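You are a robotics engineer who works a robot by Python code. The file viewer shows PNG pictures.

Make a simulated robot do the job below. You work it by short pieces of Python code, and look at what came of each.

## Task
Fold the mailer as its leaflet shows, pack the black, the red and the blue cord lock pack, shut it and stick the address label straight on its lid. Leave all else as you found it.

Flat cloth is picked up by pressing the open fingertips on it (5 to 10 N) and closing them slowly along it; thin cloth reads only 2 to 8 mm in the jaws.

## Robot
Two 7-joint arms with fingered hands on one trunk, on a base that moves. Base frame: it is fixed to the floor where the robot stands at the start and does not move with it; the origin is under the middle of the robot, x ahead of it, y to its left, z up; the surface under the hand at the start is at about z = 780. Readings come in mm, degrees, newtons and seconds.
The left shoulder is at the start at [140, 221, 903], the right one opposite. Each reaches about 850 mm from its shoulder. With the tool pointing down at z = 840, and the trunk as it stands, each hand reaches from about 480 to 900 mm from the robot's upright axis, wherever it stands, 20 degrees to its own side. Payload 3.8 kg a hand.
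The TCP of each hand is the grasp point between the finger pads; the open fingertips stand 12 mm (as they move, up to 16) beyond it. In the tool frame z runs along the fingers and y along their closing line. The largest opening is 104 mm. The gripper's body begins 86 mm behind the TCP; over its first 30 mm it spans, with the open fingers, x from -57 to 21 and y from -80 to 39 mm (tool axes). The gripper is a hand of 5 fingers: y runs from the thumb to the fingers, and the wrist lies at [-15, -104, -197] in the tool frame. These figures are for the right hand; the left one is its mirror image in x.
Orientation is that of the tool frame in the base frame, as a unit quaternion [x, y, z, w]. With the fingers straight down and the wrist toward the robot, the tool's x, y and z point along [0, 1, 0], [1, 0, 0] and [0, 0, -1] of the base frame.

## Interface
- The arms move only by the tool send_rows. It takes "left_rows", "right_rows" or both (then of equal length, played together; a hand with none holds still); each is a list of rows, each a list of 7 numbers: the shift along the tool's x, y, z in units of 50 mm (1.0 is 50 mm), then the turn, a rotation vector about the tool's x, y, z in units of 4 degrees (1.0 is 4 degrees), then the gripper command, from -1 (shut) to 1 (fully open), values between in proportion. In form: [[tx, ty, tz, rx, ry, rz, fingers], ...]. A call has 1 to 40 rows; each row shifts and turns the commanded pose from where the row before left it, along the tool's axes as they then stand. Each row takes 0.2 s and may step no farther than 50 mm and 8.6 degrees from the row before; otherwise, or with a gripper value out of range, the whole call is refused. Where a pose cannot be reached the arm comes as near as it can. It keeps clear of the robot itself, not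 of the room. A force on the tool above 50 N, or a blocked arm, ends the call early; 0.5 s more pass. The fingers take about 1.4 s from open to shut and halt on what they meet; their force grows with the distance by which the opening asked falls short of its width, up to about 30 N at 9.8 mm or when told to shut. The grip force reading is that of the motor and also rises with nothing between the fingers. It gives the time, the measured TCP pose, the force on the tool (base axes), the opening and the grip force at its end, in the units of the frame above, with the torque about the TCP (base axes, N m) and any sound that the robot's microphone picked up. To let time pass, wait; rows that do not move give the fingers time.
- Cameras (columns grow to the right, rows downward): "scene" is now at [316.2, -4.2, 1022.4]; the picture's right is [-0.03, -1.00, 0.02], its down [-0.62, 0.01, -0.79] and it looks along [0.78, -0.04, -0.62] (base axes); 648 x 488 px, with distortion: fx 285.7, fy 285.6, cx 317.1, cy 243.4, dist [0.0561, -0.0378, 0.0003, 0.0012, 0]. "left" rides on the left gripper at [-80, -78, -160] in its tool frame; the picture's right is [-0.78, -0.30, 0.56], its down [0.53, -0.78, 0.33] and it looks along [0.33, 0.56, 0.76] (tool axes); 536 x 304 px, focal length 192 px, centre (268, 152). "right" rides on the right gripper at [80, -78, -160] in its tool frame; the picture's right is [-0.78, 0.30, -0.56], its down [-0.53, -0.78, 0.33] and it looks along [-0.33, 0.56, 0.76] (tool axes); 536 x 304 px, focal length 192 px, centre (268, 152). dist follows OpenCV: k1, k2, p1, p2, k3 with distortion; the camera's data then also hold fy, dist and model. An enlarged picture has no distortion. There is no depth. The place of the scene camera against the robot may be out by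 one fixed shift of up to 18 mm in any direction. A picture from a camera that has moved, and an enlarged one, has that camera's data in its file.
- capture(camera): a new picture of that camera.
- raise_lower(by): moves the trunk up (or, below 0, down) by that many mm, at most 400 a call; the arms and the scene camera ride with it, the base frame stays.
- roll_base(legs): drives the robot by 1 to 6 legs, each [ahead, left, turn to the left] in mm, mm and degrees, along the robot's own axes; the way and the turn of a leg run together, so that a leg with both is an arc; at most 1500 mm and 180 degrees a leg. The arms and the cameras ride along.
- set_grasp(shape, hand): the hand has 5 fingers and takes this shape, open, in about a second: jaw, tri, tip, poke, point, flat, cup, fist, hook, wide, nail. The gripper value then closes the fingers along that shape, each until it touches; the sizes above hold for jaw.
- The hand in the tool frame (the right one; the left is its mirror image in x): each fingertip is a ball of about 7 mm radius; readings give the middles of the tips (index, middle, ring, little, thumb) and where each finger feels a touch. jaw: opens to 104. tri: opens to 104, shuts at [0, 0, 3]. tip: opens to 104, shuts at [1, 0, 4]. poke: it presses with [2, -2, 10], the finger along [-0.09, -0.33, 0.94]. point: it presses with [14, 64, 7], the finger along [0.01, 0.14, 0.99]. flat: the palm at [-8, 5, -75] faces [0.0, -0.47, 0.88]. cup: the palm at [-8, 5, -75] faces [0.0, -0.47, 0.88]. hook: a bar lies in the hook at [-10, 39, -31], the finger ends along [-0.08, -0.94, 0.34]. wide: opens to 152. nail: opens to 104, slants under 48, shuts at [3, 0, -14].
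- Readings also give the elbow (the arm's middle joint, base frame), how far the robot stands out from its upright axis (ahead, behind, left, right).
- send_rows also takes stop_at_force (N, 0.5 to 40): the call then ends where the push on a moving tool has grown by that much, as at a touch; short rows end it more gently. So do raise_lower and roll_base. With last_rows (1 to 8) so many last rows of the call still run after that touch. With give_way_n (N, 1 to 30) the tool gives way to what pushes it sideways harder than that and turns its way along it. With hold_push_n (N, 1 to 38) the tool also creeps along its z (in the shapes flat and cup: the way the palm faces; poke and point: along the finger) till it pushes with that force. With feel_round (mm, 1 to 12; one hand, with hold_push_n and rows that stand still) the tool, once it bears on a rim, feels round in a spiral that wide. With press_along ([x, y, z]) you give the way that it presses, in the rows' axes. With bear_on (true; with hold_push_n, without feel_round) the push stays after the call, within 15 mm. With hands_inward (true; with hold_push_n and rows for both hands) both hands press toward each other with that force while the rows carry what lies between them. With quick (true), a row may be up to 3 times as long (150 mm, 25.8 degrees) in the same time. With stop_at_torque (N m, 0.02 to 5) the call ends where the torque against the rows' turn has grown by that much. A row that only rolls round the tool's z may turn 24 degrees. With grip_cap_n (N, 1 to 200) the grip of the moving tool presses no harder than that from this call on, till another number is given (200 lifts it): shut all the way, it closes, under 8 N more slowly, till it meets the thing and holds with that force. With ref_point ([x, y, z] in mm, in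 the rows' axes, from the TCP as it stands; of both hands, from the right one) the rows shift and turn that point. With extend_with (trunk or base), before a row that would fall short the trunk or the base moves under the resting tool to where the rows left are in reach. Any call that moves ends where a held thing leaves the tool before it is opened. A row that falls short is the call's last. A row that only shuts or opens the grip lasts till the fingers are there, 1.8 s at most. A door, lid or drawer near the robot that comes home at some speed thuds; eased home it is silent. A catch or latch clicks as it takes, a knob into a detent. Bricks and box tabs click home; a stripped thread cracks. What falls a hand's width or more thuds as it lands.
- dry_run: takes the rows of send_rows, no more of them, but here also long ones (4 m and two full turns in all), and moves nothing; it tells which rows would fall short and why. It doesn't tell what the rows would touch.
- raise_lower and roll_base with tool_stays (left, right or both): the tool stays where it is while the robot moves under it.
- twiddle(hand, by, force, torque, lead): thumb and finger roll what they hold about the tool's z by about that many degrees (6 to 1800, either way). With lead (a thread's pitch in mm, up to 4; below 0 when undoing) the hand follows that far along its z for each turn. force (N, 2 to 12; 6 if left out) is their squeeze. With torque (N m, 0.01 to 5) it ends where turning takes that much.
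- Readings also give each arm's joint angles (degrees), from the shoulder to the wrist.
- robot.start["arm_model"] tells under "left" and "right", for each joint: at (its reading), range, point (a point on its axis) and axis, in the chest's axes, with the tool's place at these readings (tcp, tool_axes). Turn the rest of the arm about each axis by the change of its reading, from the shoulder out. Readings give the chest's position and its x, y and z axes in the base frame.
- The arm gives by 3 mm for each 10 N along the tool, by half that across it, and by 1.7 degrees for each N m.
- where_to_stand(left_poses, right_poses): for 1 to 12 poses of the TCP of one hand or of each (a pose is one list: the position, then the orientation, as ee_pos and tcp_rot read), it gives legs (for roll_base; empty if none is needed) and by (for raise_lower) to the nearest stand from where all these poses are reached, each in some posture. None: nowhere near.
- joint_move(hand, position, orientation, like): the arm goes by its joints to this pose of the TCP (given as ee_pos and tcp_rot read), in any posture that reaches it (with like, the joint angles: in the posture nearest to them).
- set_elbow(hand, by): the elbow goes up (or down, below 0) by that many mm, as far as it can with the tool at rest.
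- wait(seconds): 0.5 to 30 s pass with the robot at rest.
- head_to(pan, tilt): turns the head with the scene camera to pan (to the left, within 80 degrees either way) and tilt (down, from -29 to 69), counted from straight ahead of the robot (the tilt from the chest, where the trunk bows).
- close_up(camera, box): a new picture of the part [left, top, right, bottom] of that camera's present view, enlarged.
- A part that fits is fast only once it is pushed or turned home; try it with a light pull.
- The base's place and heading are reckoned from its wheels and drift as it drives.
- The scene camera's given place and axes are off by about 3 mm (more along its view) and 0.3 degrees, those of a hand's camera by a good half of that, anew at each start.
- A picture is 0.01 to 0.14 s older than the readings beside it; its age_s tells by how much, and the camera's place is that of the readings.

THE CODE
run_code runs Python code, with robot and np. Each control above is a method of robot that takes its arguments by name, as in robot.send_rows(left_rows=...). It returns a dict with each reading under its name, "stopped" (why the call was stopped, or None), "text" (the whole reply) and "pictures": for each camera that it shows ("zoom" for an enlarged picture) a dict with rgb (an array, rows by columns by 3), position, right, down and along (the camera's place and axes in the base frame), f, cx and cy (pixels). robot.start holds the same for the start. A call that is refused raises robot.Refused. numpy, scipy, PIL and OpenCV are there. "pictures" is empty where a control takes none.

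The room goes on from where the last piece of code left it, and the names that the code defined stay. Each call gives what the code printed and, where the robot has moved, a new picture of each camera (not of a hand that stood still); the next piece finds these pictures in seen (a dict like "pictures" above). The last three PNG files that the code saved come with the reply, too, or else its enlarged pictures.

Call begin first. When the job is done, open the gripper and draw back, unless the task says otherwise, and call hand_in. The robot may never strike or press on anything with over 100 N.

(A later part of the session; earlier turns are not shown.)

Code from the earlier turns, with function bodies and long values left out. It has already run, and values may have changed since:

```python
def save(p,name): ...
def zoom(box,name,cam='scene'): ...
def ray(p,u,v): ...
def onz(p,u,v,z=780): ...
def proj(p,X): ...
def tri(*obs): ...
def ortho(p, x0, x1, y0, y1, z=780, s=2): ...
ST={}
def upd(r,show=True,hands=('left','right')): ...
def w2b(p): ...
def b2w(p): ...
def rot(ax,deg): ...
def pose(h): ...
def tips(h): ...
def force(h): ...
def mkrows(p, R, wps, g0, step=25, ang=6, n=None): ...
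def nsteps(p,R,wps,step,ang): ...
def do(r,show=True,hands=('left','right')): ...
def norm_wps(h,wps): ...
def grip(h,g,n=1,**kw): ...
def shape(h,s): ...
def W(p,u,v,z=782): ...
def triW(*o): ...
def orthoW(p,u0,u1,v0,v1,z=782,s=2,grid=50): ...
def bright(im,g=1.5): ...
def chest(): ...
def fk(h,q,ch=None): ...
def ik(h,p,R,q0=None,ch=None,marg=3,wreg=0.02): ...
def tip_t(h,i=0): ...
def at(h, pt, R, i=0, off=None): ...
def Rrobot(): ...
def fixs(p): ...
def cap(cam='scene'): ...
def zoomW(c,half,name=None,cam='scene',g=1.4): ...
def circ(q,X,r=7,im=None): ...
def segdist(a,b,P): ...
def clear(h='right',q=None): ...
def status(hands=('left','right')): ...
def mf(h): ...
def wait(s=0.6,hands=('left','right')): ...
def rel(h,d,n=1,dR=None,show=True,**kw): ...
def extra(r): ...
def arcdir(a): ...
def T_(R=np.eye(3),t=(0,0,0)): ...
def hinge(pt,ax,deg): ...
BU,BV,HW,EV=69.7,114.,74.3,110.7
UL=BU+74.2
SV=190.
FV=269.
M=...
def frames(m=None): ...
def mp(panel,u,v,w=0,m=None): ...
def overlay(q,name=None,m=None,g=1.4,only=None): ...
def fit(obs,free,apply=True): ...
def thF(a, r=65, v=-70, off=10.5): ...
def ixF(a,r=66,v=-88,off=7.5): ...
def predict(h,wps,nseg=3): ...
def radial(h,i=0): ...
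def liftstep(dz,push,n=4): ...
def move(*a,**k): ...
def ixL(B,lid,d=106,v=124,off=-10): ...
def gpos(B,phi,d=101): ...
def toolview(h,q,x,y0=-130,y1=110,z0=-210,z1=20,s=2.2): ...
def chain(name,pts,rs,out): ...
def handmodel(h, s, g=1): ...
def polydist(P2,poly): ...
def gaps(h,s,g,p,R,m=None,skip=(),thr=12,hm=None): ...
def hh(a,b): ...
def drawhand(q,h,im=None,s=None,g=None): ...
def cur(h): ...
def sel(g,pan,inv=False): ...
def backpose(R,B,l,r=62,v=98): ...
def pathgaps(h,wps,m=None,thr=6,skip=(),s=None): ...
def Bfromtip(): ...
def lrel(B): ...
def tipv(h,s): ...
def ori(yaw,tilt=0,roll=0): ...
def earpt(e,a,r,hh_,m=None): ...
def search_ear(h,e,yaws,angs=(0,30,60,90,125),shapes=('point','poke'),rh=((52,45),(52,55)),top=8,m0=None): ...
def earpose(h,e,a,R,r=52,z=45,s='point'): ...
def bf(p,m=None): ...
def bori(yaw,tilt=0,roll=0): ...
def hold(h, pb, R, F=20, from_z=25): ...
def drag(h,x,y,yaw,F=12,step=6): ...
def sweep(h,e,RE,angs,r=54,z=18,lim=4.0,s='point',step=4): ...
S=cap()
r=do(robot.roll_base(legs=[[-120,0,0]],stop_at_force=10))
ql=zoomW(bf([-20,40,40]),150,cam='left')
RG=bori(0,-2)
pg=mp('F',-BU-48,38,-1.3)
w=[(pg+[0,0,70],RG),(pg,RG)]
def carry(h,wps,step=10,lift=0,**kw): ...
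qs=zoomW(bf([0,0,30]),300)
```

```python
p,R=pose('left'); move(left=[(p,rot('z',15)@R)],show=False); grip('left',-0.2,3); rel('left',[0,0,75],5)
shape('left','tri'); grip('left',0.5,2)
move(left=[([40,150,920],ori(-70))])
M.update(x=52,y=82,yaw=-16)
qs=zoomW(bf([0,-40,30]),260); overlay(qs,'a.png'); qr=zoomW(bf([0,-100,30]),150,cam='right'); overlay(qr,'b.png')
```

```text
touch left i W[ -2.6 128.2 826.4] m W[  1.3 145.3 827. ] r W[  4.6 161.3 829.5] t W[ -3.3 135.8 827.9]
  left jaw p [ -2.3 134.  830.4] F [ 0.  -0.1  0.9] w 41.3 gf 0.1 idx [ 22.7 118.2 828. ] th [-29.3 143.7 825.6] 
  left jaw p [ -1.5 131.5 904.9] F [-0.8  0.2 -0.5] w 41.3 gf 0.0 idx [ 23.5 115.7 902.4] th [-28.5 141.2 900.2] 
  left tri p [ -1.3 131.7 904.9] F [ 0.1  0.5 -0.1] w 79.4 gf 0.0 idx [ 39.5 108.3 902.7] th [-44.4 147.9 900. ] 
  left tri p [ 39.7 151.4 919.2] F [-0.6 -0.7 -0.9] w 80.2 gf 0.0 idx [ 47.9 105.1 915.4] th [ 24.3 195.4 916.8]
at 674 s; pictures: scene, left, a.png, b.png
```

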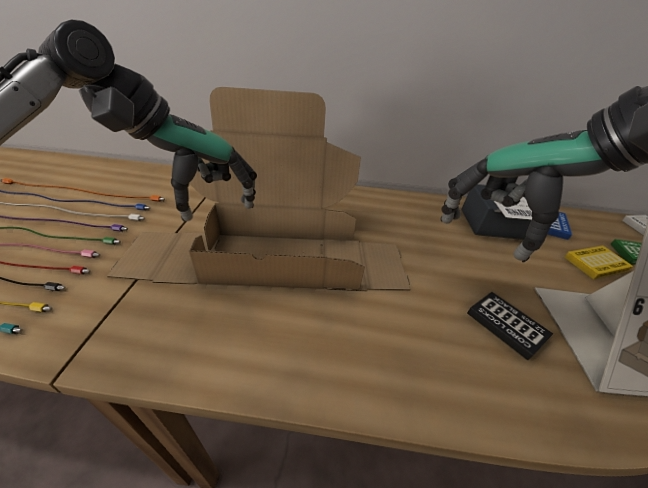

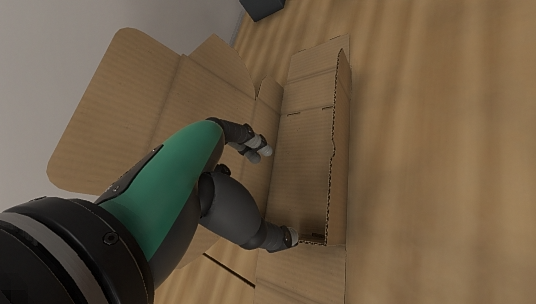

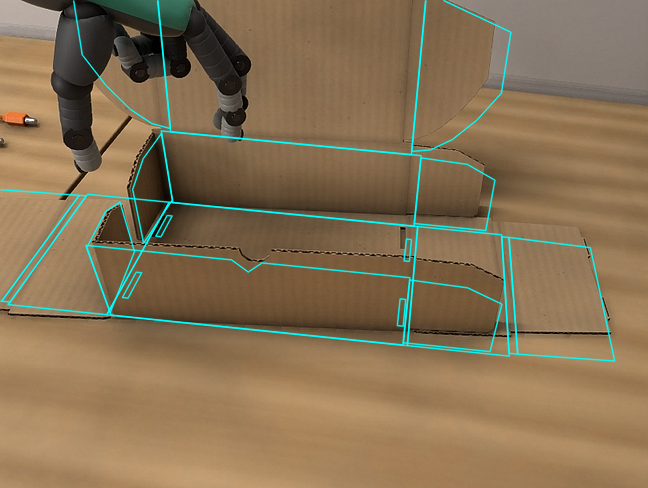

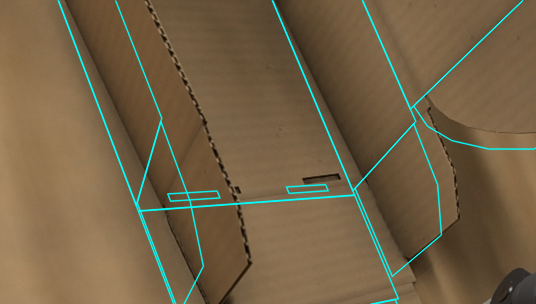

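```python
fit([(qs,'F',(-BU-HW,10.5),(240,248)),(qs,'F',(-BU-HW,-10.5),(271,249)),(qs,'eFR',(-BU-57,-175.3),(503,281)),(qs,'SL',(-BU,SV),(9,310)),(qs,'base',(51,-105),(401,227)),(qs,'eBR',(BU+57,-175.3),(485,166)),(qs,'IR',(-64,-FV),(611,332)),(qr,'base',(51,-105),(338,174)),(qr,'base',(22.5,-105),(302,179)),(qr,'eFR',(-BU-57,-175.3),(250,263)),(qr,'eBR',(BU+57,-175.3),(459,218))],['x','y','yaw','F','B'])
overlay(qs,'a.png');overlay(qr,'b.png')
RHL=bori(-70); w=[(bf([-2,10,110]),RHL),(bf([-2,10,30]),RHL)]; print(pathgaps('left',w,thr=10))
move(left=w[:1]); hold('left',[-2,10],RHL,28)
shape('right','point')
def search_ear(h,e,yaws,angs=(0,30,60,90,130),rh=((54,19),),top=6,m0=None):
    res=[];s='point';hm=handmodel(h,s)
    for yaw in yaws:
        for tilt in (-30,-15,0,15):
            for roll in (-20,-10,0,10,20):
                R=bori(yaw,tilt,roll)
                for r,z in rh:
                    worst={};bad=False
                    for a in angs:
                        X,m=earpt(e,a,r,z,m0);p=X-R@tipv(h,s)
                        for k,v in gaps(h,s,1,p,R,m,hm=hm,thr=10,skip=[('i_tip',e)]).items():
                            if k=='i/'+e: v+=8
                            worst[k]=min(worst.get(k,99),v)
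                        if min(worst.values(),default=10)<2: bad=True;break
                    if not bad:
                        c=999;e_=0
                        for a in (0,130):
                            q,e1,e2=ik(h,earpt(e,a,r,z,m0)[0]-R@tipv(h,s),R,wreg=0.01);e_=max(e_,e1,e2)
                            if h=='right': c=min(c,min(list(clear(h,q).values())[:3]))
                        if e_<0.5: res.append((round(min(worst.values(),default=10),1),c,yaw,tilt,roll,r,z,worst))
    res.sort(key=lambda x:-(min(x[0],7)*10+min(x[1],60)))
    for x in res[:top]: print(x)
print('BR');search_ear('right','eBR',(0,15,30,45,60,75))
print('FR');search_ear('right','eFR',(30,45,60,75,90),m0=dict(M,eBR=90))
```

```text
{'x': 59.3, 'y': 82.2, 'yaw': -11.9, 'F': 90.7, 'B': 86.9} err [0.6 1.1 0.6 1.1 0.9 0.2 1.6 1.5 1.1 1.  1.1]
{}
  left tri p [ 58.2  93.7 892.6] F [-0.5 -0.6  0.3] w 80.2 gf 0.1 idx [ 57.1  46.7 888.6] th [ 51.7 139.9 890.6] 
STOPPED: stopped in row 10 (left hand): the force on the tool changed by as much as was asked; the commanded pose now lies on the row's line, as far along as the tool go
  touch left m W[ 74.9  45.3 783.4] t W[ 48.3 142.5 783.1]
  left tri p [ 59.4  89.2 793.7] F [ 1.4  2.  26.8] w 76.2 gf 0.1 idx [ 56.5  42.6 790.5] th [ 52.7 137.9 789.8] 
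  touch left m W[ 73.9  45.5 782.4] t W[ 47.7 142.9 784.4]
BR
(4.8, 62, 30, 15, 20, 54, 19, {'i/eBR': 8.2, 't_tip/eBR': 4.8})
(4.7, 94, 0, 15, 20, 54, 19, {'i/eBR': 4.7, 't_tip/eBR': 5.0})
(4.7, 88, 45, 15, 0, 54, 19, {'i/eBR': 5.3, 't_tip/eBR': 4.7, 'palm/wR': 8.7})
(4.5, 72, 15, 15, 20, 54, 19, {'i/eBR': 7.8, 't_tip/eBR': 4.5})
(4.3, 101, 30, 15, 0, 54, 19, {'i/eBR': 4.6, 't_tip/eBR': 4.3, 'palm/wR': 9.6})
(4.1, 95, 15, 15, 10, 54, 19, {'i/eBR': 6.1, 't_tip/eBR': 4.1})
FR
(6.9, 77, 60, 0, 0, 54, 19, {'i/eFR': 7.3, 't_tip/eFR': 6.9})
(6.7, 72, 75, 0, -10, 54, 19, {'i/eFR': 6.7, 'r/eBR': 9.9})
(6.7, 57, 75, -15, -20, 54, 19, {'i/eFR': 6.7})
(8.7, 50, 60, -15, 0, 54, 19, {'i/eFR': 8.7, 't_tip/eFR': 8.8})
(6.6, 54, 75, 0, 0, 54, 19, {'i/eFR': 6.6, 'r/eBR': 9.4})
(8.5, 37, 75, -15, -10, 54, 19, {'i/eFR': 8.5})
at 685 s; pictures: scene, right, left, a.png, b.png
```

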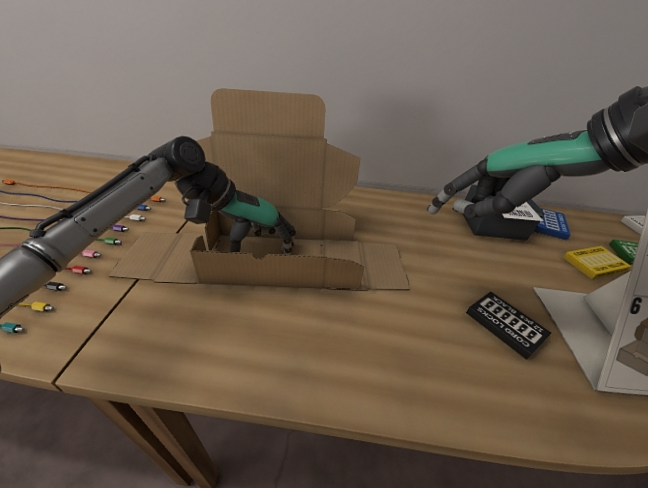

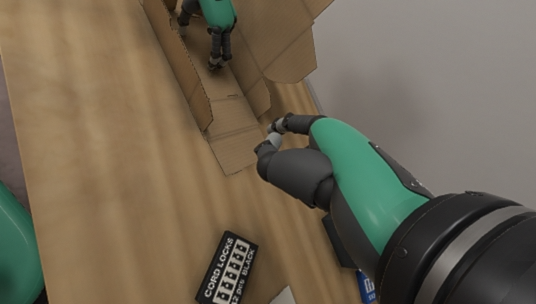

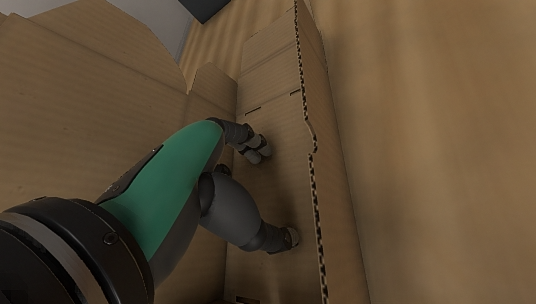

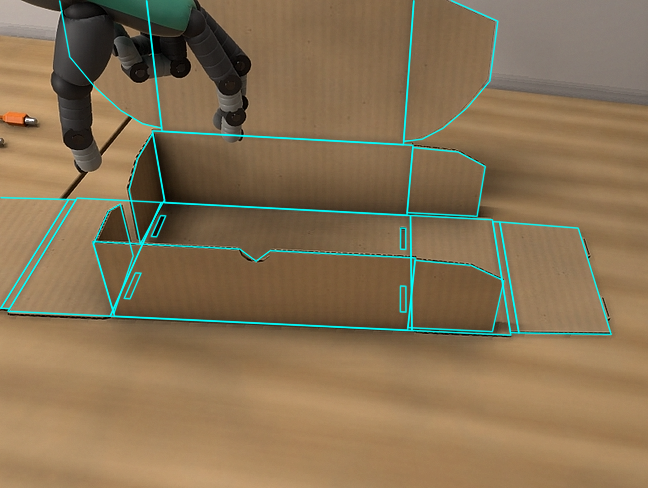

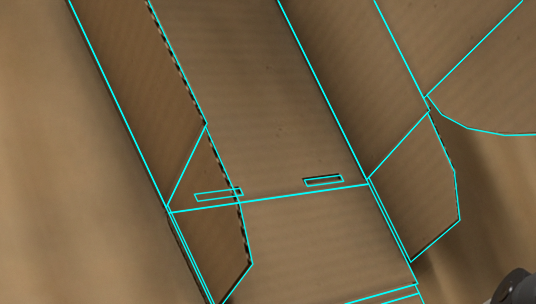

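```python
QUIET={'left','right'}
RE=bori(38,12,16)
w=[(earpose('right','eBR',-5,RE,r=130,z=80),RE),(earpose('right','eBR',-10,RE,r=100,z=22),RE),(earpose('right','eBR',-10,RE,54,22),RE)]
print(pathgaps('right',w),predict('right',w)[:2])
move(right=w[:1],step=25); move(right=w[1:],step=12,stop_at_force=3)
ok=sweep('right','eBR',RE,(5,18,30,42,55,70,85,100,114,127),z=22,r=53)
M['eBR']=127
qs=zoomW(bf([30,-90,30]),130); overlay(qs,'c.png')
if ok:
    move(right=[(earpose('right','eBR',a,RE,53,22),RE) for a in (110,90,65)],step=6)
    M['eBR']=90
    qs=zoomW(bf([0,-90,30]),130); overlay(qs,'a.png');ql=zoomW(bf([0,-110,30]),120,cam='left');overlay(ql,'b.png')
```

```text
{'t_tip/eBR': -2.5} (29, 0)
  right point p [  56.7 -211.6  867.9] F [-0.3  0.4  0. ] w 96.0 gf 0.0 idx [ 105.8 -172.5  858.9] th [  85.4 -185.6  891.8] clr 34
  right point p [  63.6 -138.   812.2] F [-0.3 -1.  -0.1] w 96.0 gf 0.1 idx [112.8 -99.1 803.2] th [  92.6 -114.   834.4] clr 68
5 F [-0.4 -1.6 -0.2] tip [ 97.2 -94.  805. ]
18 F [1.2 0.3 0.7] tip [ 89.6 -92.9 804.5]
30 F [ 1.  -0.2 -0.3] tip [ 75.5 -86.3 805. ]
42 F [ 0.6 -0.5 -0. ] tip [ 70.  -81.1 808.1]
55 F [ 0.9 -0.9  0. ] tip [ 58.7 -71.1 804.5]
70 F [ 0.1 -0.7 -0.4] tip [ 55.5 -56.4 806.9]
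85 F [ 0.2 -0.6  0.1] tip [ 50.3 -46.4 806.4]
100 F [-0.6 -1.1 -0.2] tip [ 53.4 -30.9 807.4]
114 F [-0.6 -1.  -0.2] tip [ 55.5 -16.8 806. ]
127 F [-0.5 -0.9 -0.2] tip [ 63.   -7.6 806.4]
  right point p [   7.5 -102.9  816.3] F [-0.9 -0.3  0.3] w 95.9 gf 0.1 idx [ 57.1 -63.  806.2] th [ 36.5 -77.7 840.3] clr 80
at 713 s; pictures: scene, right, c.png, a.png, b.png
```

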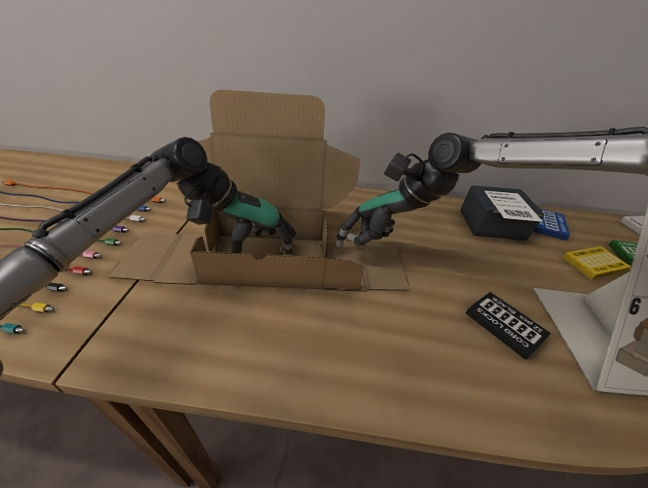

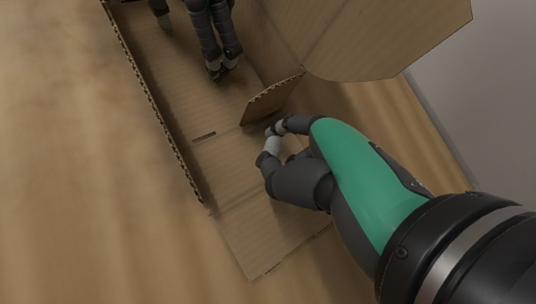

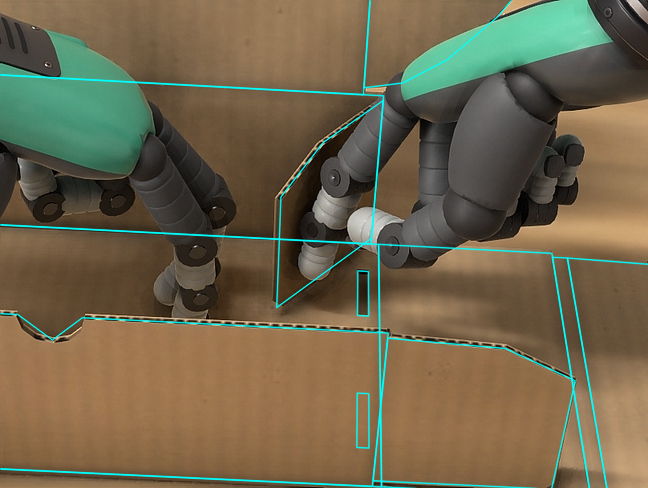

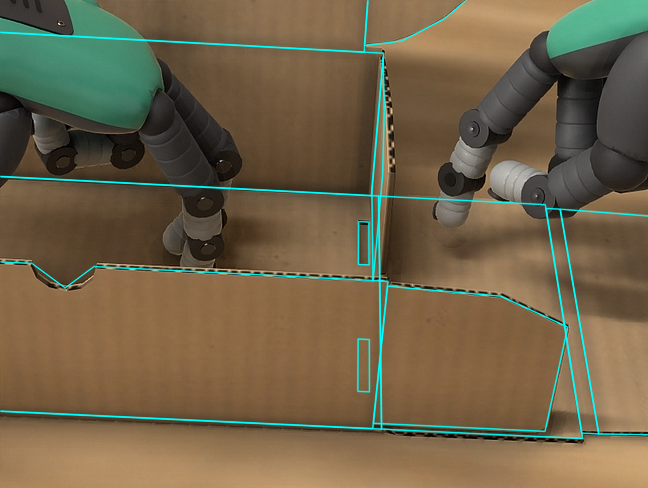

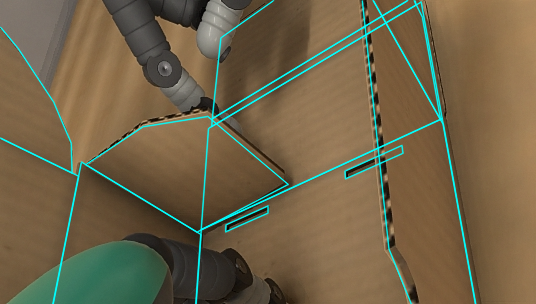

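```python
M['eBR']=87
RE=bori(62,-6,0)
w=[(earpose('right','eFR',40,RE,r=125,z=40),RE),(earpose('right','eFR',-8,RE,r=100,z=25),RE),(earpose('right','eFR',-10,RE,54,18),RE)]
print(pathgaps('right',w),predict('right',w)[:2])
move(right=w[:2],step=15,stop_at_force=3); move(right=w[2:],step=12,stop_at_force=3)
ok=sweep('right','eFR',RE,(5,18,30,42,55,70,85,100,115,130),z=18,r=53)
M['eFR']=130
qs=zoomW(bf([-30,-90,30]),130); overlay(qs,'c.png')
if ok:
    move(right=[(earpose('right','eFR',a,RE,53,18),RE) for a in (110,90,65)],step=6)
    M['eFR']=88
    qs=zoomW(bf([0,-90,30]),130); overlay(qs,'a.png');ql=zoomW(bf([0,-110,30]),120,cam='left');overlay(ql,'b.png')
```

```text
{} (8, 0)
Traceback (most recent call last):
  File "code88", line 5, in <module>
    move(right=w[:2],step=15,stop_at_force=3); move(right=w[2:],step=12,stop_at_force=3)
    ~~~~^^^^^^^^^^^^^^^^^^^^^^^^^^^^^^^^^^^^^
  File "code46", line 3, in move
    r=_mv2(*a,**k)
  File "code35", line 16, in move
    if w<minclr: raise Exception('leaflet clearance %s'%w)
                 ^^^^^^^^^^^^^^^^^^^^^^^^^^^^^^^^^^^^^^^^^
Exception: leaflet clearance 8
at 713 s; pictures: none, as the robot has not moved
```

```python
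RE=bori(55,-3,0)
pa=earpose('right','eFR',-10,RE,54,18); p0=pose('right')[0]
w=[(p0+[0,-5,75],None),(pa+[-3,0,80],RE),(pa,RE)]
print(pathgaps('right',w),predict('right',w)[:2],[predict('right',[(earpose('right','eFR',a,RE,53,18),RE)])[0] for a in (0,30,60,90)])
worst={}
for a in (0,30,60,90,130):
    X,m=earpt('eFR',a,53,18)
    for k,v in gaps('right','point',1,X-RE@tipv('right','point'),RE,m,thr=8,skip=[('i_tip','eFR')]).items(): worst[k]=min(worst.get(k,99),v)
print(worst)
```

```text
{} (85, 0) [77, 73, 74, 82]
{'i/eFR': -0.1, 't/eFR': 6.5, 't_tip/eFR': 4.4}
at 713 s; pictures: none, as the robot has not moved
```

```python
move(right=w[:2],step=20,stop_at_force=3); move(right=w[2:],step=12,stop_at_force=3)
ok=sweep('right','eFR',RE,(5,18,30,42,55,70,85,100,115,130),z=18,r=53)
M['eFR']=130
qs=zoomW(bf([-30,-90,30]),130); overlay(qs,'c.png')
if ok:
    move(right=[(earpose('right','eFR',a,RE,53,18),RE) for a in (110,90,65)],step=6)
    M['eFR']=88
    qs=zoomW(bf([0,-90,30]),130); overlay(qs,'a.png');ql=zoomW(bf([0,-110,30]),120,cam='left');overlay(ql,'b.png')
```

```text
right point p [-102.1 -108.1  877.5] F [-0.  -1.7 -0.1] w 95.9 gf 0.1 idx [-66.1 -54.7 880.6] th [-93.1 -74.7 906.7] clr 114
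  right point p [ -95.9 -114.1  796.9] F [ 0.7  0.3 -0.9] w 95.9 gf 0.1 idx [-60.  -60.7 799.9] th [-86.8 -80.7 826.1] clr 86
5 F [ 0.1 -0.2  0.1] tip [-50.1 -63.  799.3]
18 F [-1.1  0.4 -0.3] tip [-35.8 -67.1 799.9]
30 F [-1.  -0.9 -0.2] tip [-27.2 -66.2 799. ]
42 F [-1.3 -0.3  0.5] tip [-12.9 -64.2 800.6]
55 F [-1.1 -0.3 -0.3] tip [ -4.3 -57.  799.4]
70 F [-0.5 -0.7 -0.6] tip [  9.9 -49.7 798.4]
85 F [-0.3 -1.  -0.1] tip [ 16.2 -37.1 799.5]
100 F [-0.2 -0.7  0.3] tip [ 21.2 -24.  798.8]
115 F [-0.  -0.4 -0.1] tip [ 21.2 -10.4 799.7]
130 F [ 0.1 -1.2 -0. ] tip [ 19.8   3.8 799.5]
  right point p [ -34.1 -104.5  796.4] F [ 0.3 -0.1  0.3] w 0.0 gf 0.1 idx [  3.6 -52.6 800.1] th [-25.2 -70.9 825.5] clr 76
at 744 s; pictures: scene, right, c.png, a.png, b.png
```

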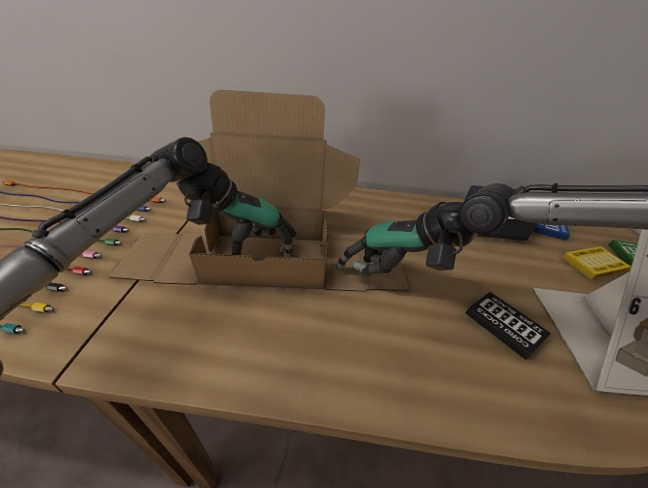

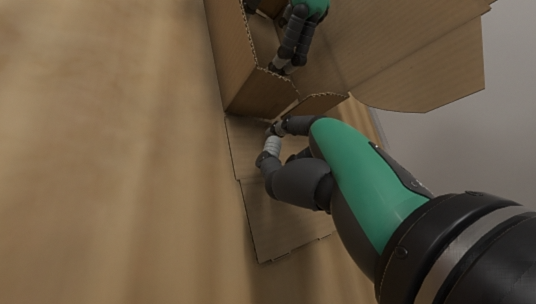

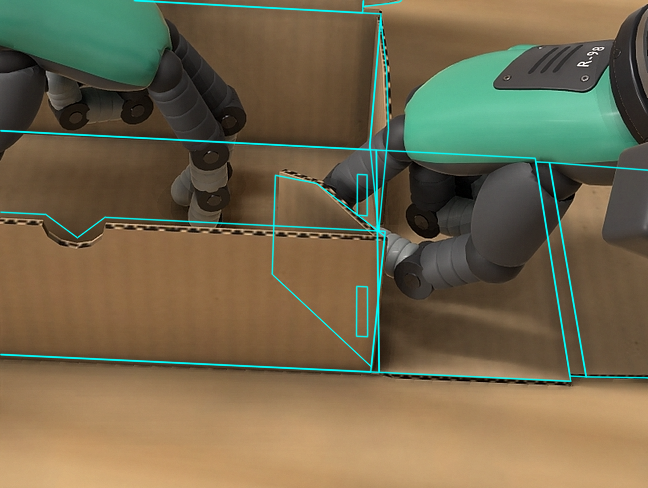

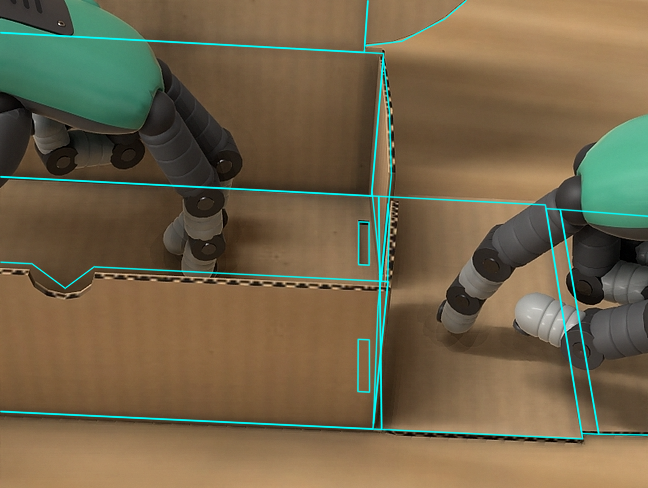

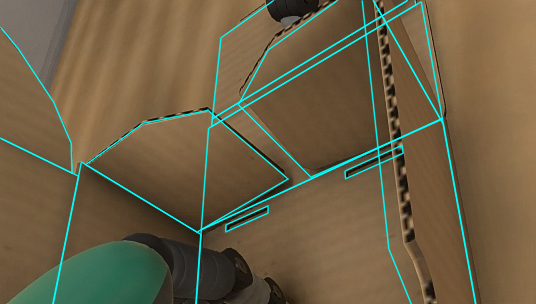

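```python
M.update(F=88,eFR=87)
S=cap(); print([W(S,*p,784).round()[:2] for p in ((163,198),(140,215),(125,229),(113,241),(97,255),(86,270),(63,287),(47,308))])
print('end R',mp('IR',0,-FV),'end L',mp('IL',0,FV))
TT=np.array([-0.9,-34.4,-12.0])
for yaw in (55,70,85):
    R=bori(yaw,-16); out=[]
    for X in (bf([0,-285,8]),bf([0,-240,100])):
        q,e1,e2=ik('right',X-R@TT,R,wreg=0.01); out.append((e1,e2,clear('right',q)))
    print(yaw,out)
for yaw in (75,90):
    for X,t in ((bf([0,-200,110]),-25),(bf([0,-125,130]),-10),(bf([0,-60,85]),0),(bf([0,-95,25]),0)):
        R=bori(yaw,t); q,e1,e2=ik('right',X-R@[-11,50,4],R,wreg=0.01); print(yaw,X,e1,e2,clear('right',q))
print(ST['trunk travel left (down, up)'])
```

```text
[array([316., 320.]), array([245., 355.]), array([193., 371.]), array([154., 382.]), array([113., 396.]), array([ 74., 401.]), array([ 36., 421.]), array([ -8., 426.])]
end R [   3.8 -181.   782. ] end L [114.8 345.4 782. ]
55 [(0.0, 0.0, {'upper': 148, 'fore': -1, 'hand': 129, 'elbow': array([-377., -376., 1051.])}), (0.0, 0.0, {'upper': 163, 'fore': 46, 'hand': 147, 'elbow': array([-368., -366., 1093.])})]
70 [(0.0, 0.0, {'upper': 135, 'fore': -11, 'hand': 136, 'elbow': array([-357., -365., 1053.])}), (0.0, 0.0, {'upper': 145, 'fore': 30, 'hand': 149, 'elbow': array([-353., -359., 1079.])})]
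85 [(1.0, 0.7, {'upper': 121, 'fore': -9, 'hand': 148, 'elbow': array([-332., -347., 1057.])}), (0.0, 0.0, {'upper': 128, 'fore': 24, 'hand': 157, 'elbow': array([-331., -344., 1072.])})]
75 [  18.1 -113.5  892. ] 0.0 0.0 {'upper': 167, 'fore': -11, 'hand': 91, 'elbow': array([-398., -386., 1059.])}
75 [ 33.5 -40.1 912. ] 0.0 0.0 {'upper': 155, 'fore': 73, 'hand': 181, 'elbow': array([-345., -348., 1106.])}
75 [ 46.9  23.5 867. ] 0.0 0.0 {'upper': 136, 'fore': 116, 'hand': 271, 'elbow': array([-293., -292., 1120.])}
75 [ 39.7 -10.8 807. ] 0.0 0.0 {'upper': 123, 'fore': 87, 'hand': 244, 'elbow': array([-301., -311., 1094.])}
90 [  18.1 -113.5  892. ] 0.7 0.6 {'upper': 133, 'fore': -20, 'hand': 112, 'elbow': array([-350., -360., 1058.])}
90 [ 33.5 -40.1 912. ] 0.0 0.0 {'upper': 130, 'fore': 61, 'hand': 190, 'elbow': array([-314., -325., 1094.])}
90 [ 46.9  23.5 867. ] 0.0 0.0 {'upper': 122, 'fore': 109, 'hand': 276, 'elbow': array([-274., -274., 1101.])}
90 [ 39.7 -10.8 807. ] 0.0 0.0 {'upper': 107, 'fore': 80, 'hand': 252, 'elbow': array([-283., -294., 1076.])}
[-127.0, 329.0]
at 744 s; pictures: none, as the robot has not moved
```

```python
QUIET=set()
move(right=[(pose('right')[0]+[-10,-10,110],None)],step=20,show=False); move(right=[([-130,-170,960],ori(25))])
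rel('left',[0,0,15],2,show=False); move(left=[(pose('left')[0]+[-10,0,100],None)],step=20,show=False)
RG=bori(0,-2); pg=mp('F',-BU-50,30,-1.3)
w=[(pg+[0,0,80],RG,-0.1)]; print(pathgaps('left',w,thr=10)); move(left=w)
shape('left','jaw'); grip('left',-0.1,3)
move(left=[(pg,RG)],step=15,stop_at_force=3,show=False)
grip('left',-0.7,2); grip('left',-1,3)
carry('left',[(40,15,M['yaw'])],stop_at_force=6)
grip('left',-0.2,3); rel('left',[0,0,80],5,show=False)
move(left=[([60,260,930],ori(-70))]); shape('left','nail'); grip('left',0,4); shape('right','tri'); grip('right',0.0,3)
qs=zoomW(bf([0,60,30]),260); overlay(qs,'a.png'); ql=zoomW(bf([0,130,20]),170,cam='left'); overlay(ql,'b.png')
```

```text
touch left i W[ 53.3  39.4 782.6] m W[ 73.2  50.4 783.1] t W[ 48.8 142.3 782.2]
  touch left i W[ 53.7  39.2 783.6] m W[ 73.4  49.  783.4] t W[ 48.5 142.4 783. ]
  right point p [-129.4 -170.2  960.8] F [-0.4  0.1  1.2] w 0.0 gf 0.1 idx [ -77.4 -132.4  961.3] th [-109.1 -140.6  988.5] clr 136
  touch left m W[ 77.6  50.  783. ] t W[ 50.2 142.3 783.4]
{}
  left tri p [ -4.7 126.7 913.4] F [-0.1  0.4 -0.6] w 45.6 gf 0.1 idx [ 22.3 113.6 910.5] th [-33.9 133.2 909.5] 
  left jaw p [ -4.6 126.7 913.1] F [-0.8  0.3  0.4] w 46.4 gf 0.0 idx [ 23.6 115.  909.9] th [-34.4 132.6 908.8] 
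  left jaw p [ -5.6 126.  829.5] F [-0.2 -1.2 -0.3] w 15.5 gf 0.1 idx [  8. 117. 826.] th [-20.9 129.5 826.6] 
  touch left i W[ -4.9 117.5 826.7] m W[ -3.5 135.1 826.7] r W[ -2.2 152.5 830.1] t W[ -7.  125.7 827.2]
  left jaw p [ -5.3 125.8 829.4] F [-0.5 -0.5  0.2] w 0.0 gf 29.7 idx [ -0.6 117.8 826. ] th [-11.7 124.5 827.5] 
  touch left i W[-21.8  50.5 825.2] m W[-22.9  68.7 826.6] r W[-22.2  86.1 830.6] t W[-24.7  58.9 827.1]
  left jaw p [-23.6  59.7 829.2] F [ 0.1  1.  -0.3] w 0.0 gf 30.4 idx [-17.6  51.4 825. ] th [-30.1  58.4 827.3] 
  left jaw p [-24.6  59.  830.4] F [ 0.1 -0.2  0.1] w 41.0 gf 0.1 idx [  1.9  46.7 827.2] th [-52.6  64.9 826.6] 
  left jaw p [ 59.7 259.8 930.1] F [-0.1 -0.6 -0.7] w 41.0 gf 0.1 idx [ 63.3 230.8 926. ] th [ 49.7 286.7 927.2] 
  left nail p [ 59.6 259.5 930. ] F [-1.2  0.3 -0.7] w 51.8 gf 0.0 idx [ 70.7 228.2 941.3] th [ 48.3 290.5 942.6] 
  right tri p [-129.5 -168.2  960.8] F [-0.4 -0.5  0. ] w 51.5 gf 0.1 idx [-104.2 -146.6  956.2] th [-160.  -183.   957.5] clr 136
at 777 s; pictures: scene, right, left, a.png, b.png
```

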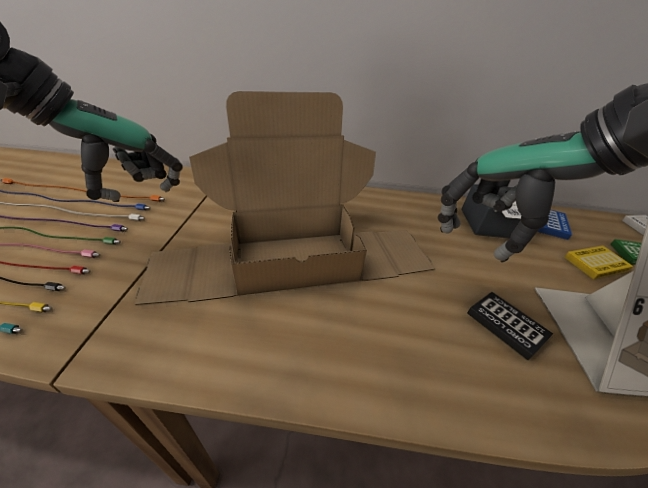

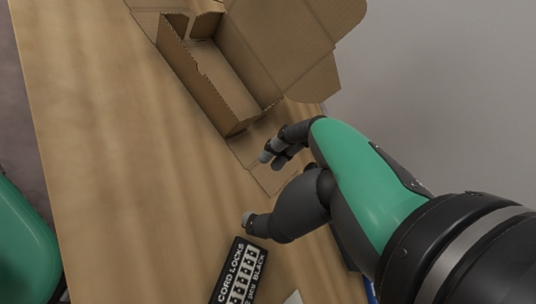

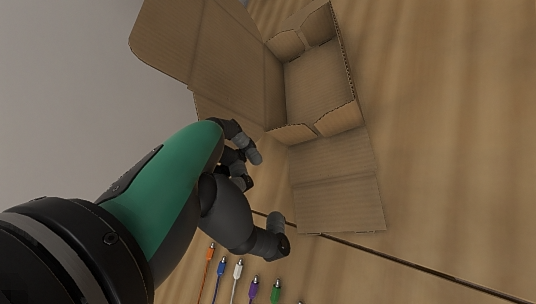

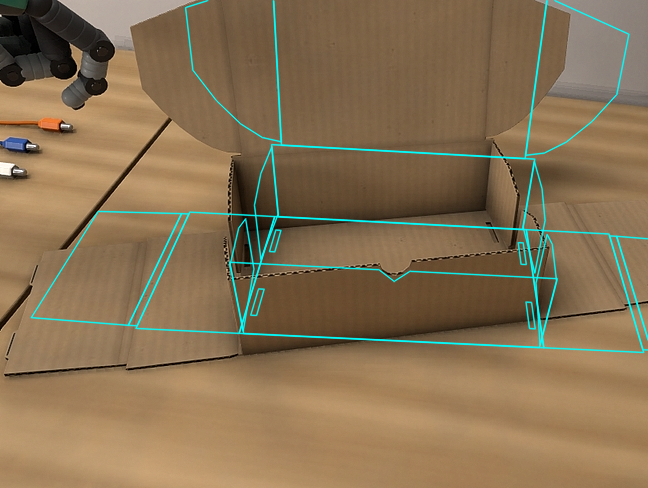

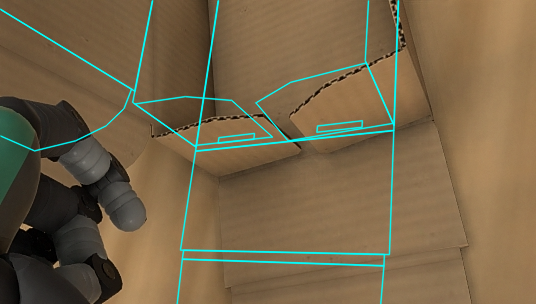

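```python
M.update(x=44,y=35,yaw=5)
fit([(qs,'F',(-BU-HW,10.5),(380,264)),(qs,'F',(-BU-HW,-10.5),(411,260)),(qs,'SL',(-BU,SV),(126,368)),(qs,'SR',(-BU,-SV),(625,308)),(qs,'B',(UL,EV),(232,155)),(qs,'B',(UL,-EV),(494,139)),(qs,'F',(-BU-HW,EV),(229,277)),(ql,'SL',(-BU,SV),(468,245)),(ql,'SL',(BU,SV),(224,288)),(ql,'eFL',(-BU-57,175.3),(290,116)),(ql,'eBL',(BU+57,175.3),(272,114))],['x','y','yaw','F','B','eFL','eBL'])
overlay(qs,'a.png');overlay(ql,'b.png')
for yaw in (40,55,70):
    RH=bori(yaw);p=bf([0,-50,12]); print(yaw,gaps('right','tri',0.0,p,RH,thr=10,skip=('i_tip','m_tip','t_tip')),predict('right',[(p+[0,0,100],RH),(p,RH)])[:2])
```

```text
{'x': 45.8, 'y': 28.3, 'yaw': 0.8, 'F': 90.9, 'B': 88.5, 'eFL': 85.3, 'eBL': 88.9} err [0.8 0.1 0.3 0.9 3.4 2.1 1.  1.3 1.6 1.  2.8]
40 {'i/base': 8.2, 'm/base': 8.2} (115, 0)
55 {'i/base': 8.2, 'm/base': 8.2} (100, 0)
70 {'i/base': 8.2, 'm/base': 8.2} (97, 0)
at 777 s; pictures: a.png, b.png
```

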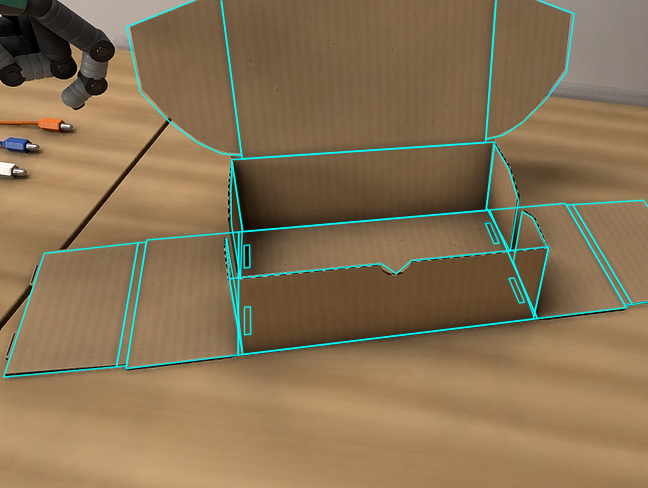

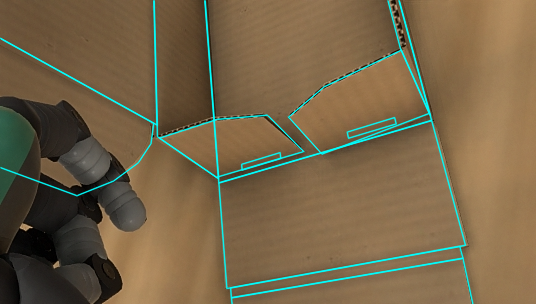

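```python
RH=bori(55);p=bf([0,-50,12]); move(right=[(p+[0,0,110],RH)]); hold('right',[0,-50],RH,28)
QUIET={'right'}
TTL=np.array(ST['left_fingertips'][4]); print(TTL)
RN=bori(-90,-15)
w=[(bf([-6,FV+14,60])-RN@TTL,RN),(bf([-6,FV+14,16])-RN@TTL,RN)];print(pathgaps('left',w),predict('left',w)[:2])
move(left=w,step=15,stop_at_force=3)
ql=zoomW(bf([0,FV,0]),70,cam='left'); overlay(ql,'a.png'); qs=zoomW(bf([0,FV,0]),90); overlay(qs,'b.png')
```

```text
right tri p [ 46.3 -24.8 902.6] F [-0.3 -0.5  0.2] w 51.7 gf 0.0 idx [ 57.2   6.6 898. ] th [ 27.5 -53.  899.3] clr 128
STOPPED: stopped in row 11 (right hand): the force on the tool changed by as much as was asked; the commanded pose now lies on the row's line, as far along as the tool g
  touch right t W[ 22.  -48.5 783.6]
  touch right i W[ 56.4  16.3 782.4] m W[ 75.2   0.1 782.3] t W[ 22.3 -49.7 782.5]
  right tri p [ 48.2 -18.7 794.5] F [-1.2 -1.1 28.3] w 52.5 gf 0.0 idx [ 58.8  13.1 790.9] th [ 28.4 -47.7 791.5] clr 107
[ -0.2 -33.7 -12.2]
{} (999, 0)
  left nail p [ 39.1 276.1 793.7] F [0.5 0.2 0.1] w 51.0 gf 0.1 idx [ 39.2 247.  813.3] th [ 38.4 311.8 796.8]
at 794 s; pictures: scene, right, left, a.png, b.png
```

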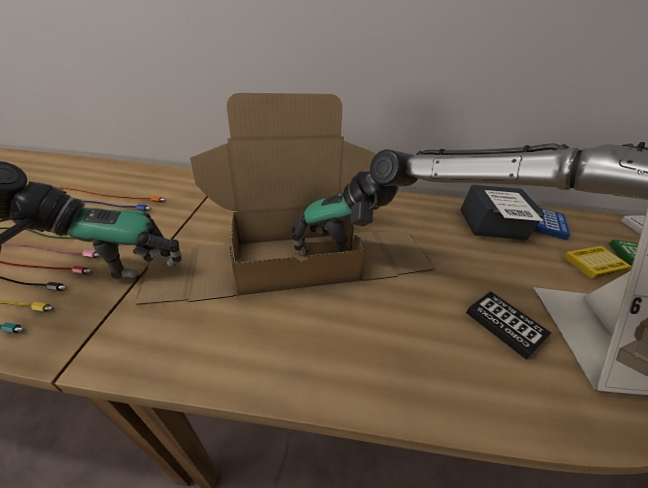

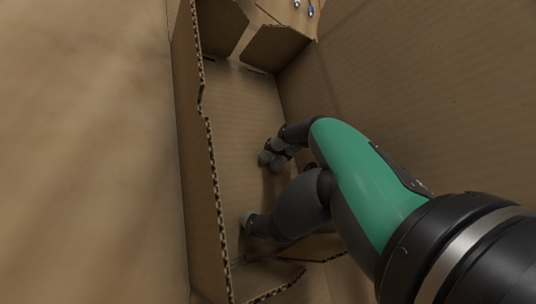

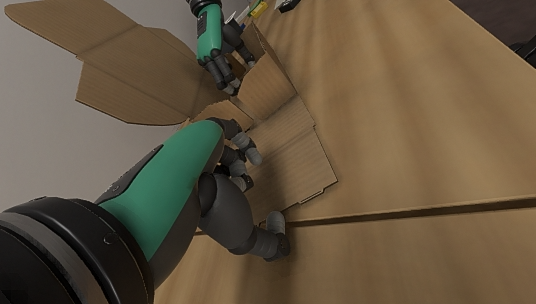

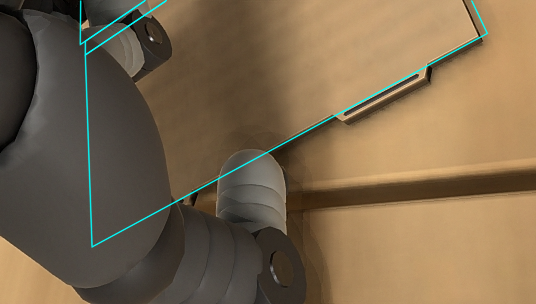

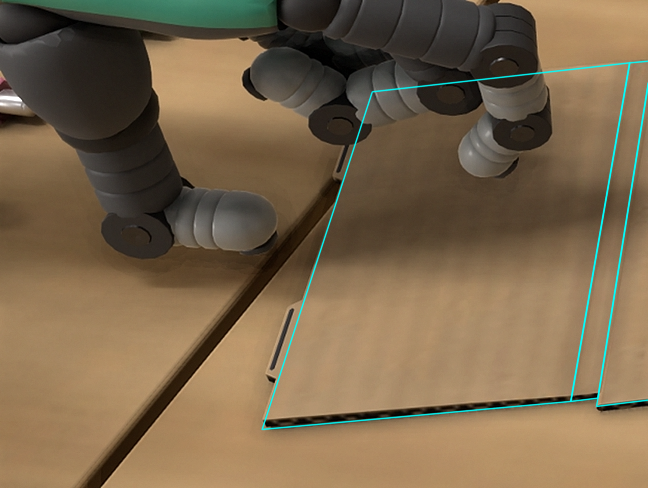

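```python
move(left=[(bf([-10,FV+9,12])-RN@TTL,RN)],step=5,show=False)
move(left=[(bf([-10,FV+9,0])-RN@TTL,RN)],step=1.5,stop_at_force=2)
din=-frames()['base'][:3,1]
for i in range(5):
    rel('left',2.5*din,2,show=False); wait(0.5,['left'])
    if mf('left')@din<-4.5: break
status(['left'])
def liftside(h,sv,dz,push,n=4,i=4):
    C=bf([0,sv*BV,0]); out=sv*frames()['base'][:3,1]
    def rad():
        d=tips(h)[i]-[0,0,3]-C; d=(d@out)*out+d[2]*np.array([0,0,1.]); return d/np.linalg.norm(d),np.linalg.norm(d)
    rd,rr=rad(); tg=-rd[2]*out+(rd@out)*np.array([0,0,1.])
    rel(h,tg*dz-rd*(dz*dz/(2*rr)+0.15*rd[2]*dz),n,hold_push_n=push,press=-rd,show=False)
    do(robot.wait(seconds=0.5),False); f=mf(h); rd,rr=rad(); tg=-rd[2]*out+(rd@out)*np.array([0,0,1.])
    ang=np.degrees(np.arctan2(rd[2],rd@out)); print('tip',tips(h)[i],'ang %.1f r %.1f Frad %.1f Ftan %.1f'%(ang,rr,f@rd,f@tg))
    return np.linalg.norm(f),ang
QUIET={'right','left'}
for k in range(8):
    f,ang=liftside('left',1,8,5)
    if f<0.7: break
qs=zoomW(bf([0,170,40]),160,'a.png'); zoomW(tips('left')[4],50,'b.png',cam='left')
```

```text
STOPPED: stopped in row 8 (left hand): the force on the tool changed by as much as was asked; the commanded pose now lies on the row's line, as far along as the tool got
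  touch left t W[ 33.4 305.8 779.1]
  left nail p [ 32.1 270.3 784.5] F [-0.   0.4  1.7] w 52.3 gf 0.1 idx [ 32.2 241.3 804.1] th [ 31.3 306.  787.6] 
  touch left t W[ 33.3 306.6 780.3]
  touch left t W[ 33.  305.3 779.4]
  meanF ('left', [-0.52, 0.71, 1.54])
  touch left t W[ 35.  299.7 781.3]
  touch left t W[ 34.5 299.6 782. ]
  meanF ('left', [-0.32, 1.28, 1.92])
  touch left t W[ 35.1 299.5 780.9]
  touch left t W[ 34.8 298.1 781.6]
  meanF ('left', [-0.7, 4.72, 2.46])
  left nail p [ 33.9 265.6 785.6] F [-0.7  5.1  2.5] w 51.3 gf 0.1 idx [ 34.  236.6 805.1] th [ 31.9 300.7 789. ] 
tip [ 32.6 300.9 793.2] ang 3.0 r 159.0 Frad 6.2 Ftan -0.2
tip [ 32.1 302.4 801.3] ang 5.8 r 161.1 Frad 4.8 Ftan -0.6
tip [ 31.1 300.8 810.9] ang 9.3 r 160.8 Frad 5.4 Ftan -0.4
tip [ 31.3 296.7 819. ] ang 12.4 r 158.3 Frad 4.8 Ftan -0.7
tip [ 30.5 295.  826.5] ang 15.2 r 158.4 Frad 2.9 Ftan -0.6
tip [ 30.9 291.4 833.9] ang 18.1 r 157.1 Frad 3.6 Ftan -0.4
tip [ 31.1 289.  840.1] ang 20.6 r 156.9 Frad 3.3 Ftan -0.6
tip [ 29.9 284.  846.7] ang 23.5 r 154.8 Frad 4.1 Ftan -0.4
at 815 s; pictures: scene, left, a.png, b.png
```

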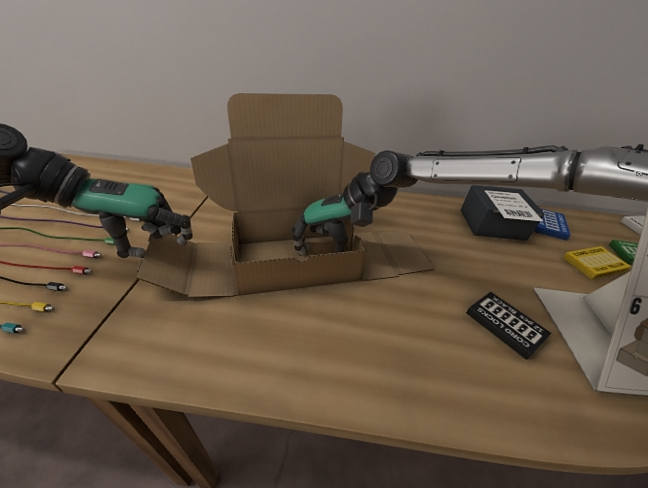

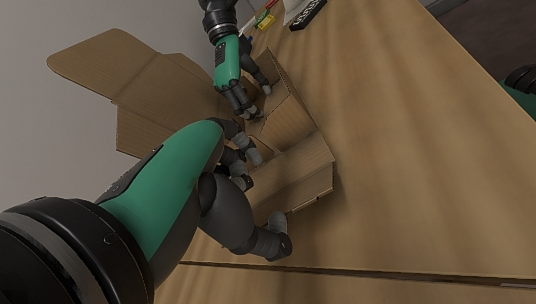

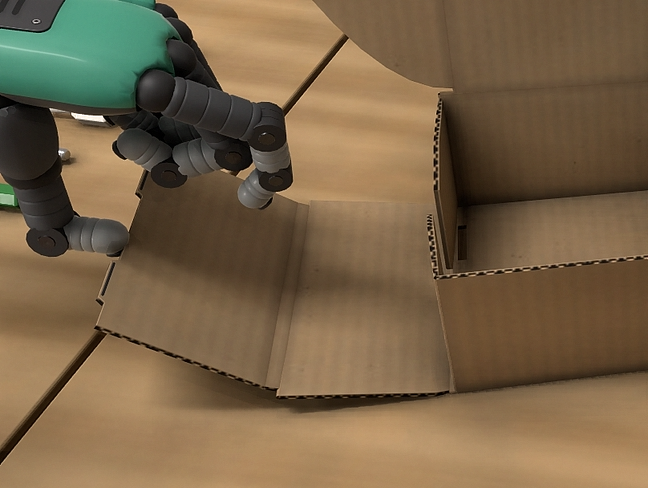

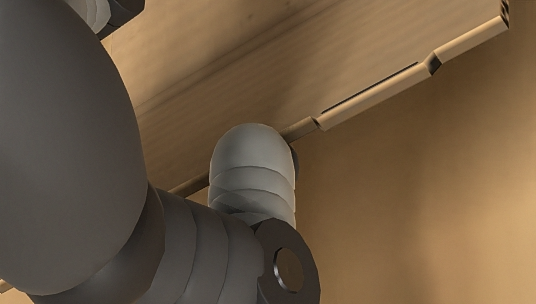

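```python
for k in range(10):
    f,ang=liftside('left',1,9,2.5 if k<4 else 1.8)
    if f<0.5 or ang>58: break
qs=zoomW(bf([0,170,60]),160,'a.png'); zoomW(tips('left')[4],50,'b.png',cam='left')
```

```text
tip [ 29.6 279.1 855.9] ang 27.4 r 154.2 Frad 2.1 Ftan -0.8
tip [ 31.6 274.1 863.7] ang 30.8 r 153.7 Frad 1.9 Ftan -0.7
tip [ 31.2 268.3 869.6] ang 33.9 r 151.9 Frad 2.5 Ftan -0.6
tip [ 31.  263.5 878.3] ang 37.6 r 153.1 Frad 1.7 Ftan -0.6
tip [ 30.4 255.7 883.8] ang 41.0 r 150.5 Frad 2.3 Ftan -0.6
tip [ 31.3 250.2 889.5] ang 44.0 r 150.4 Frad 0.8 Ftan -0.9
tip [ 30.7 241.8 894.4] ang 47.7 r 148.0 Frad 1.4 Ftan -1.0
tip [ 31.3 234.6 900.9] ang 51.4 r 148.3 Frad 0.7 Ftan -0.4
tip [ 31.4 227.1 904.8] ang 54.7 r 146.9 Frad 0.6 Ftan -0.7
tip [ 31.  220.5 909.8] ang 57.9 r 147.4 Frad 1.2 Ftan -0.6
at 833 s; pictures: scene, left, a.png, b.png
```

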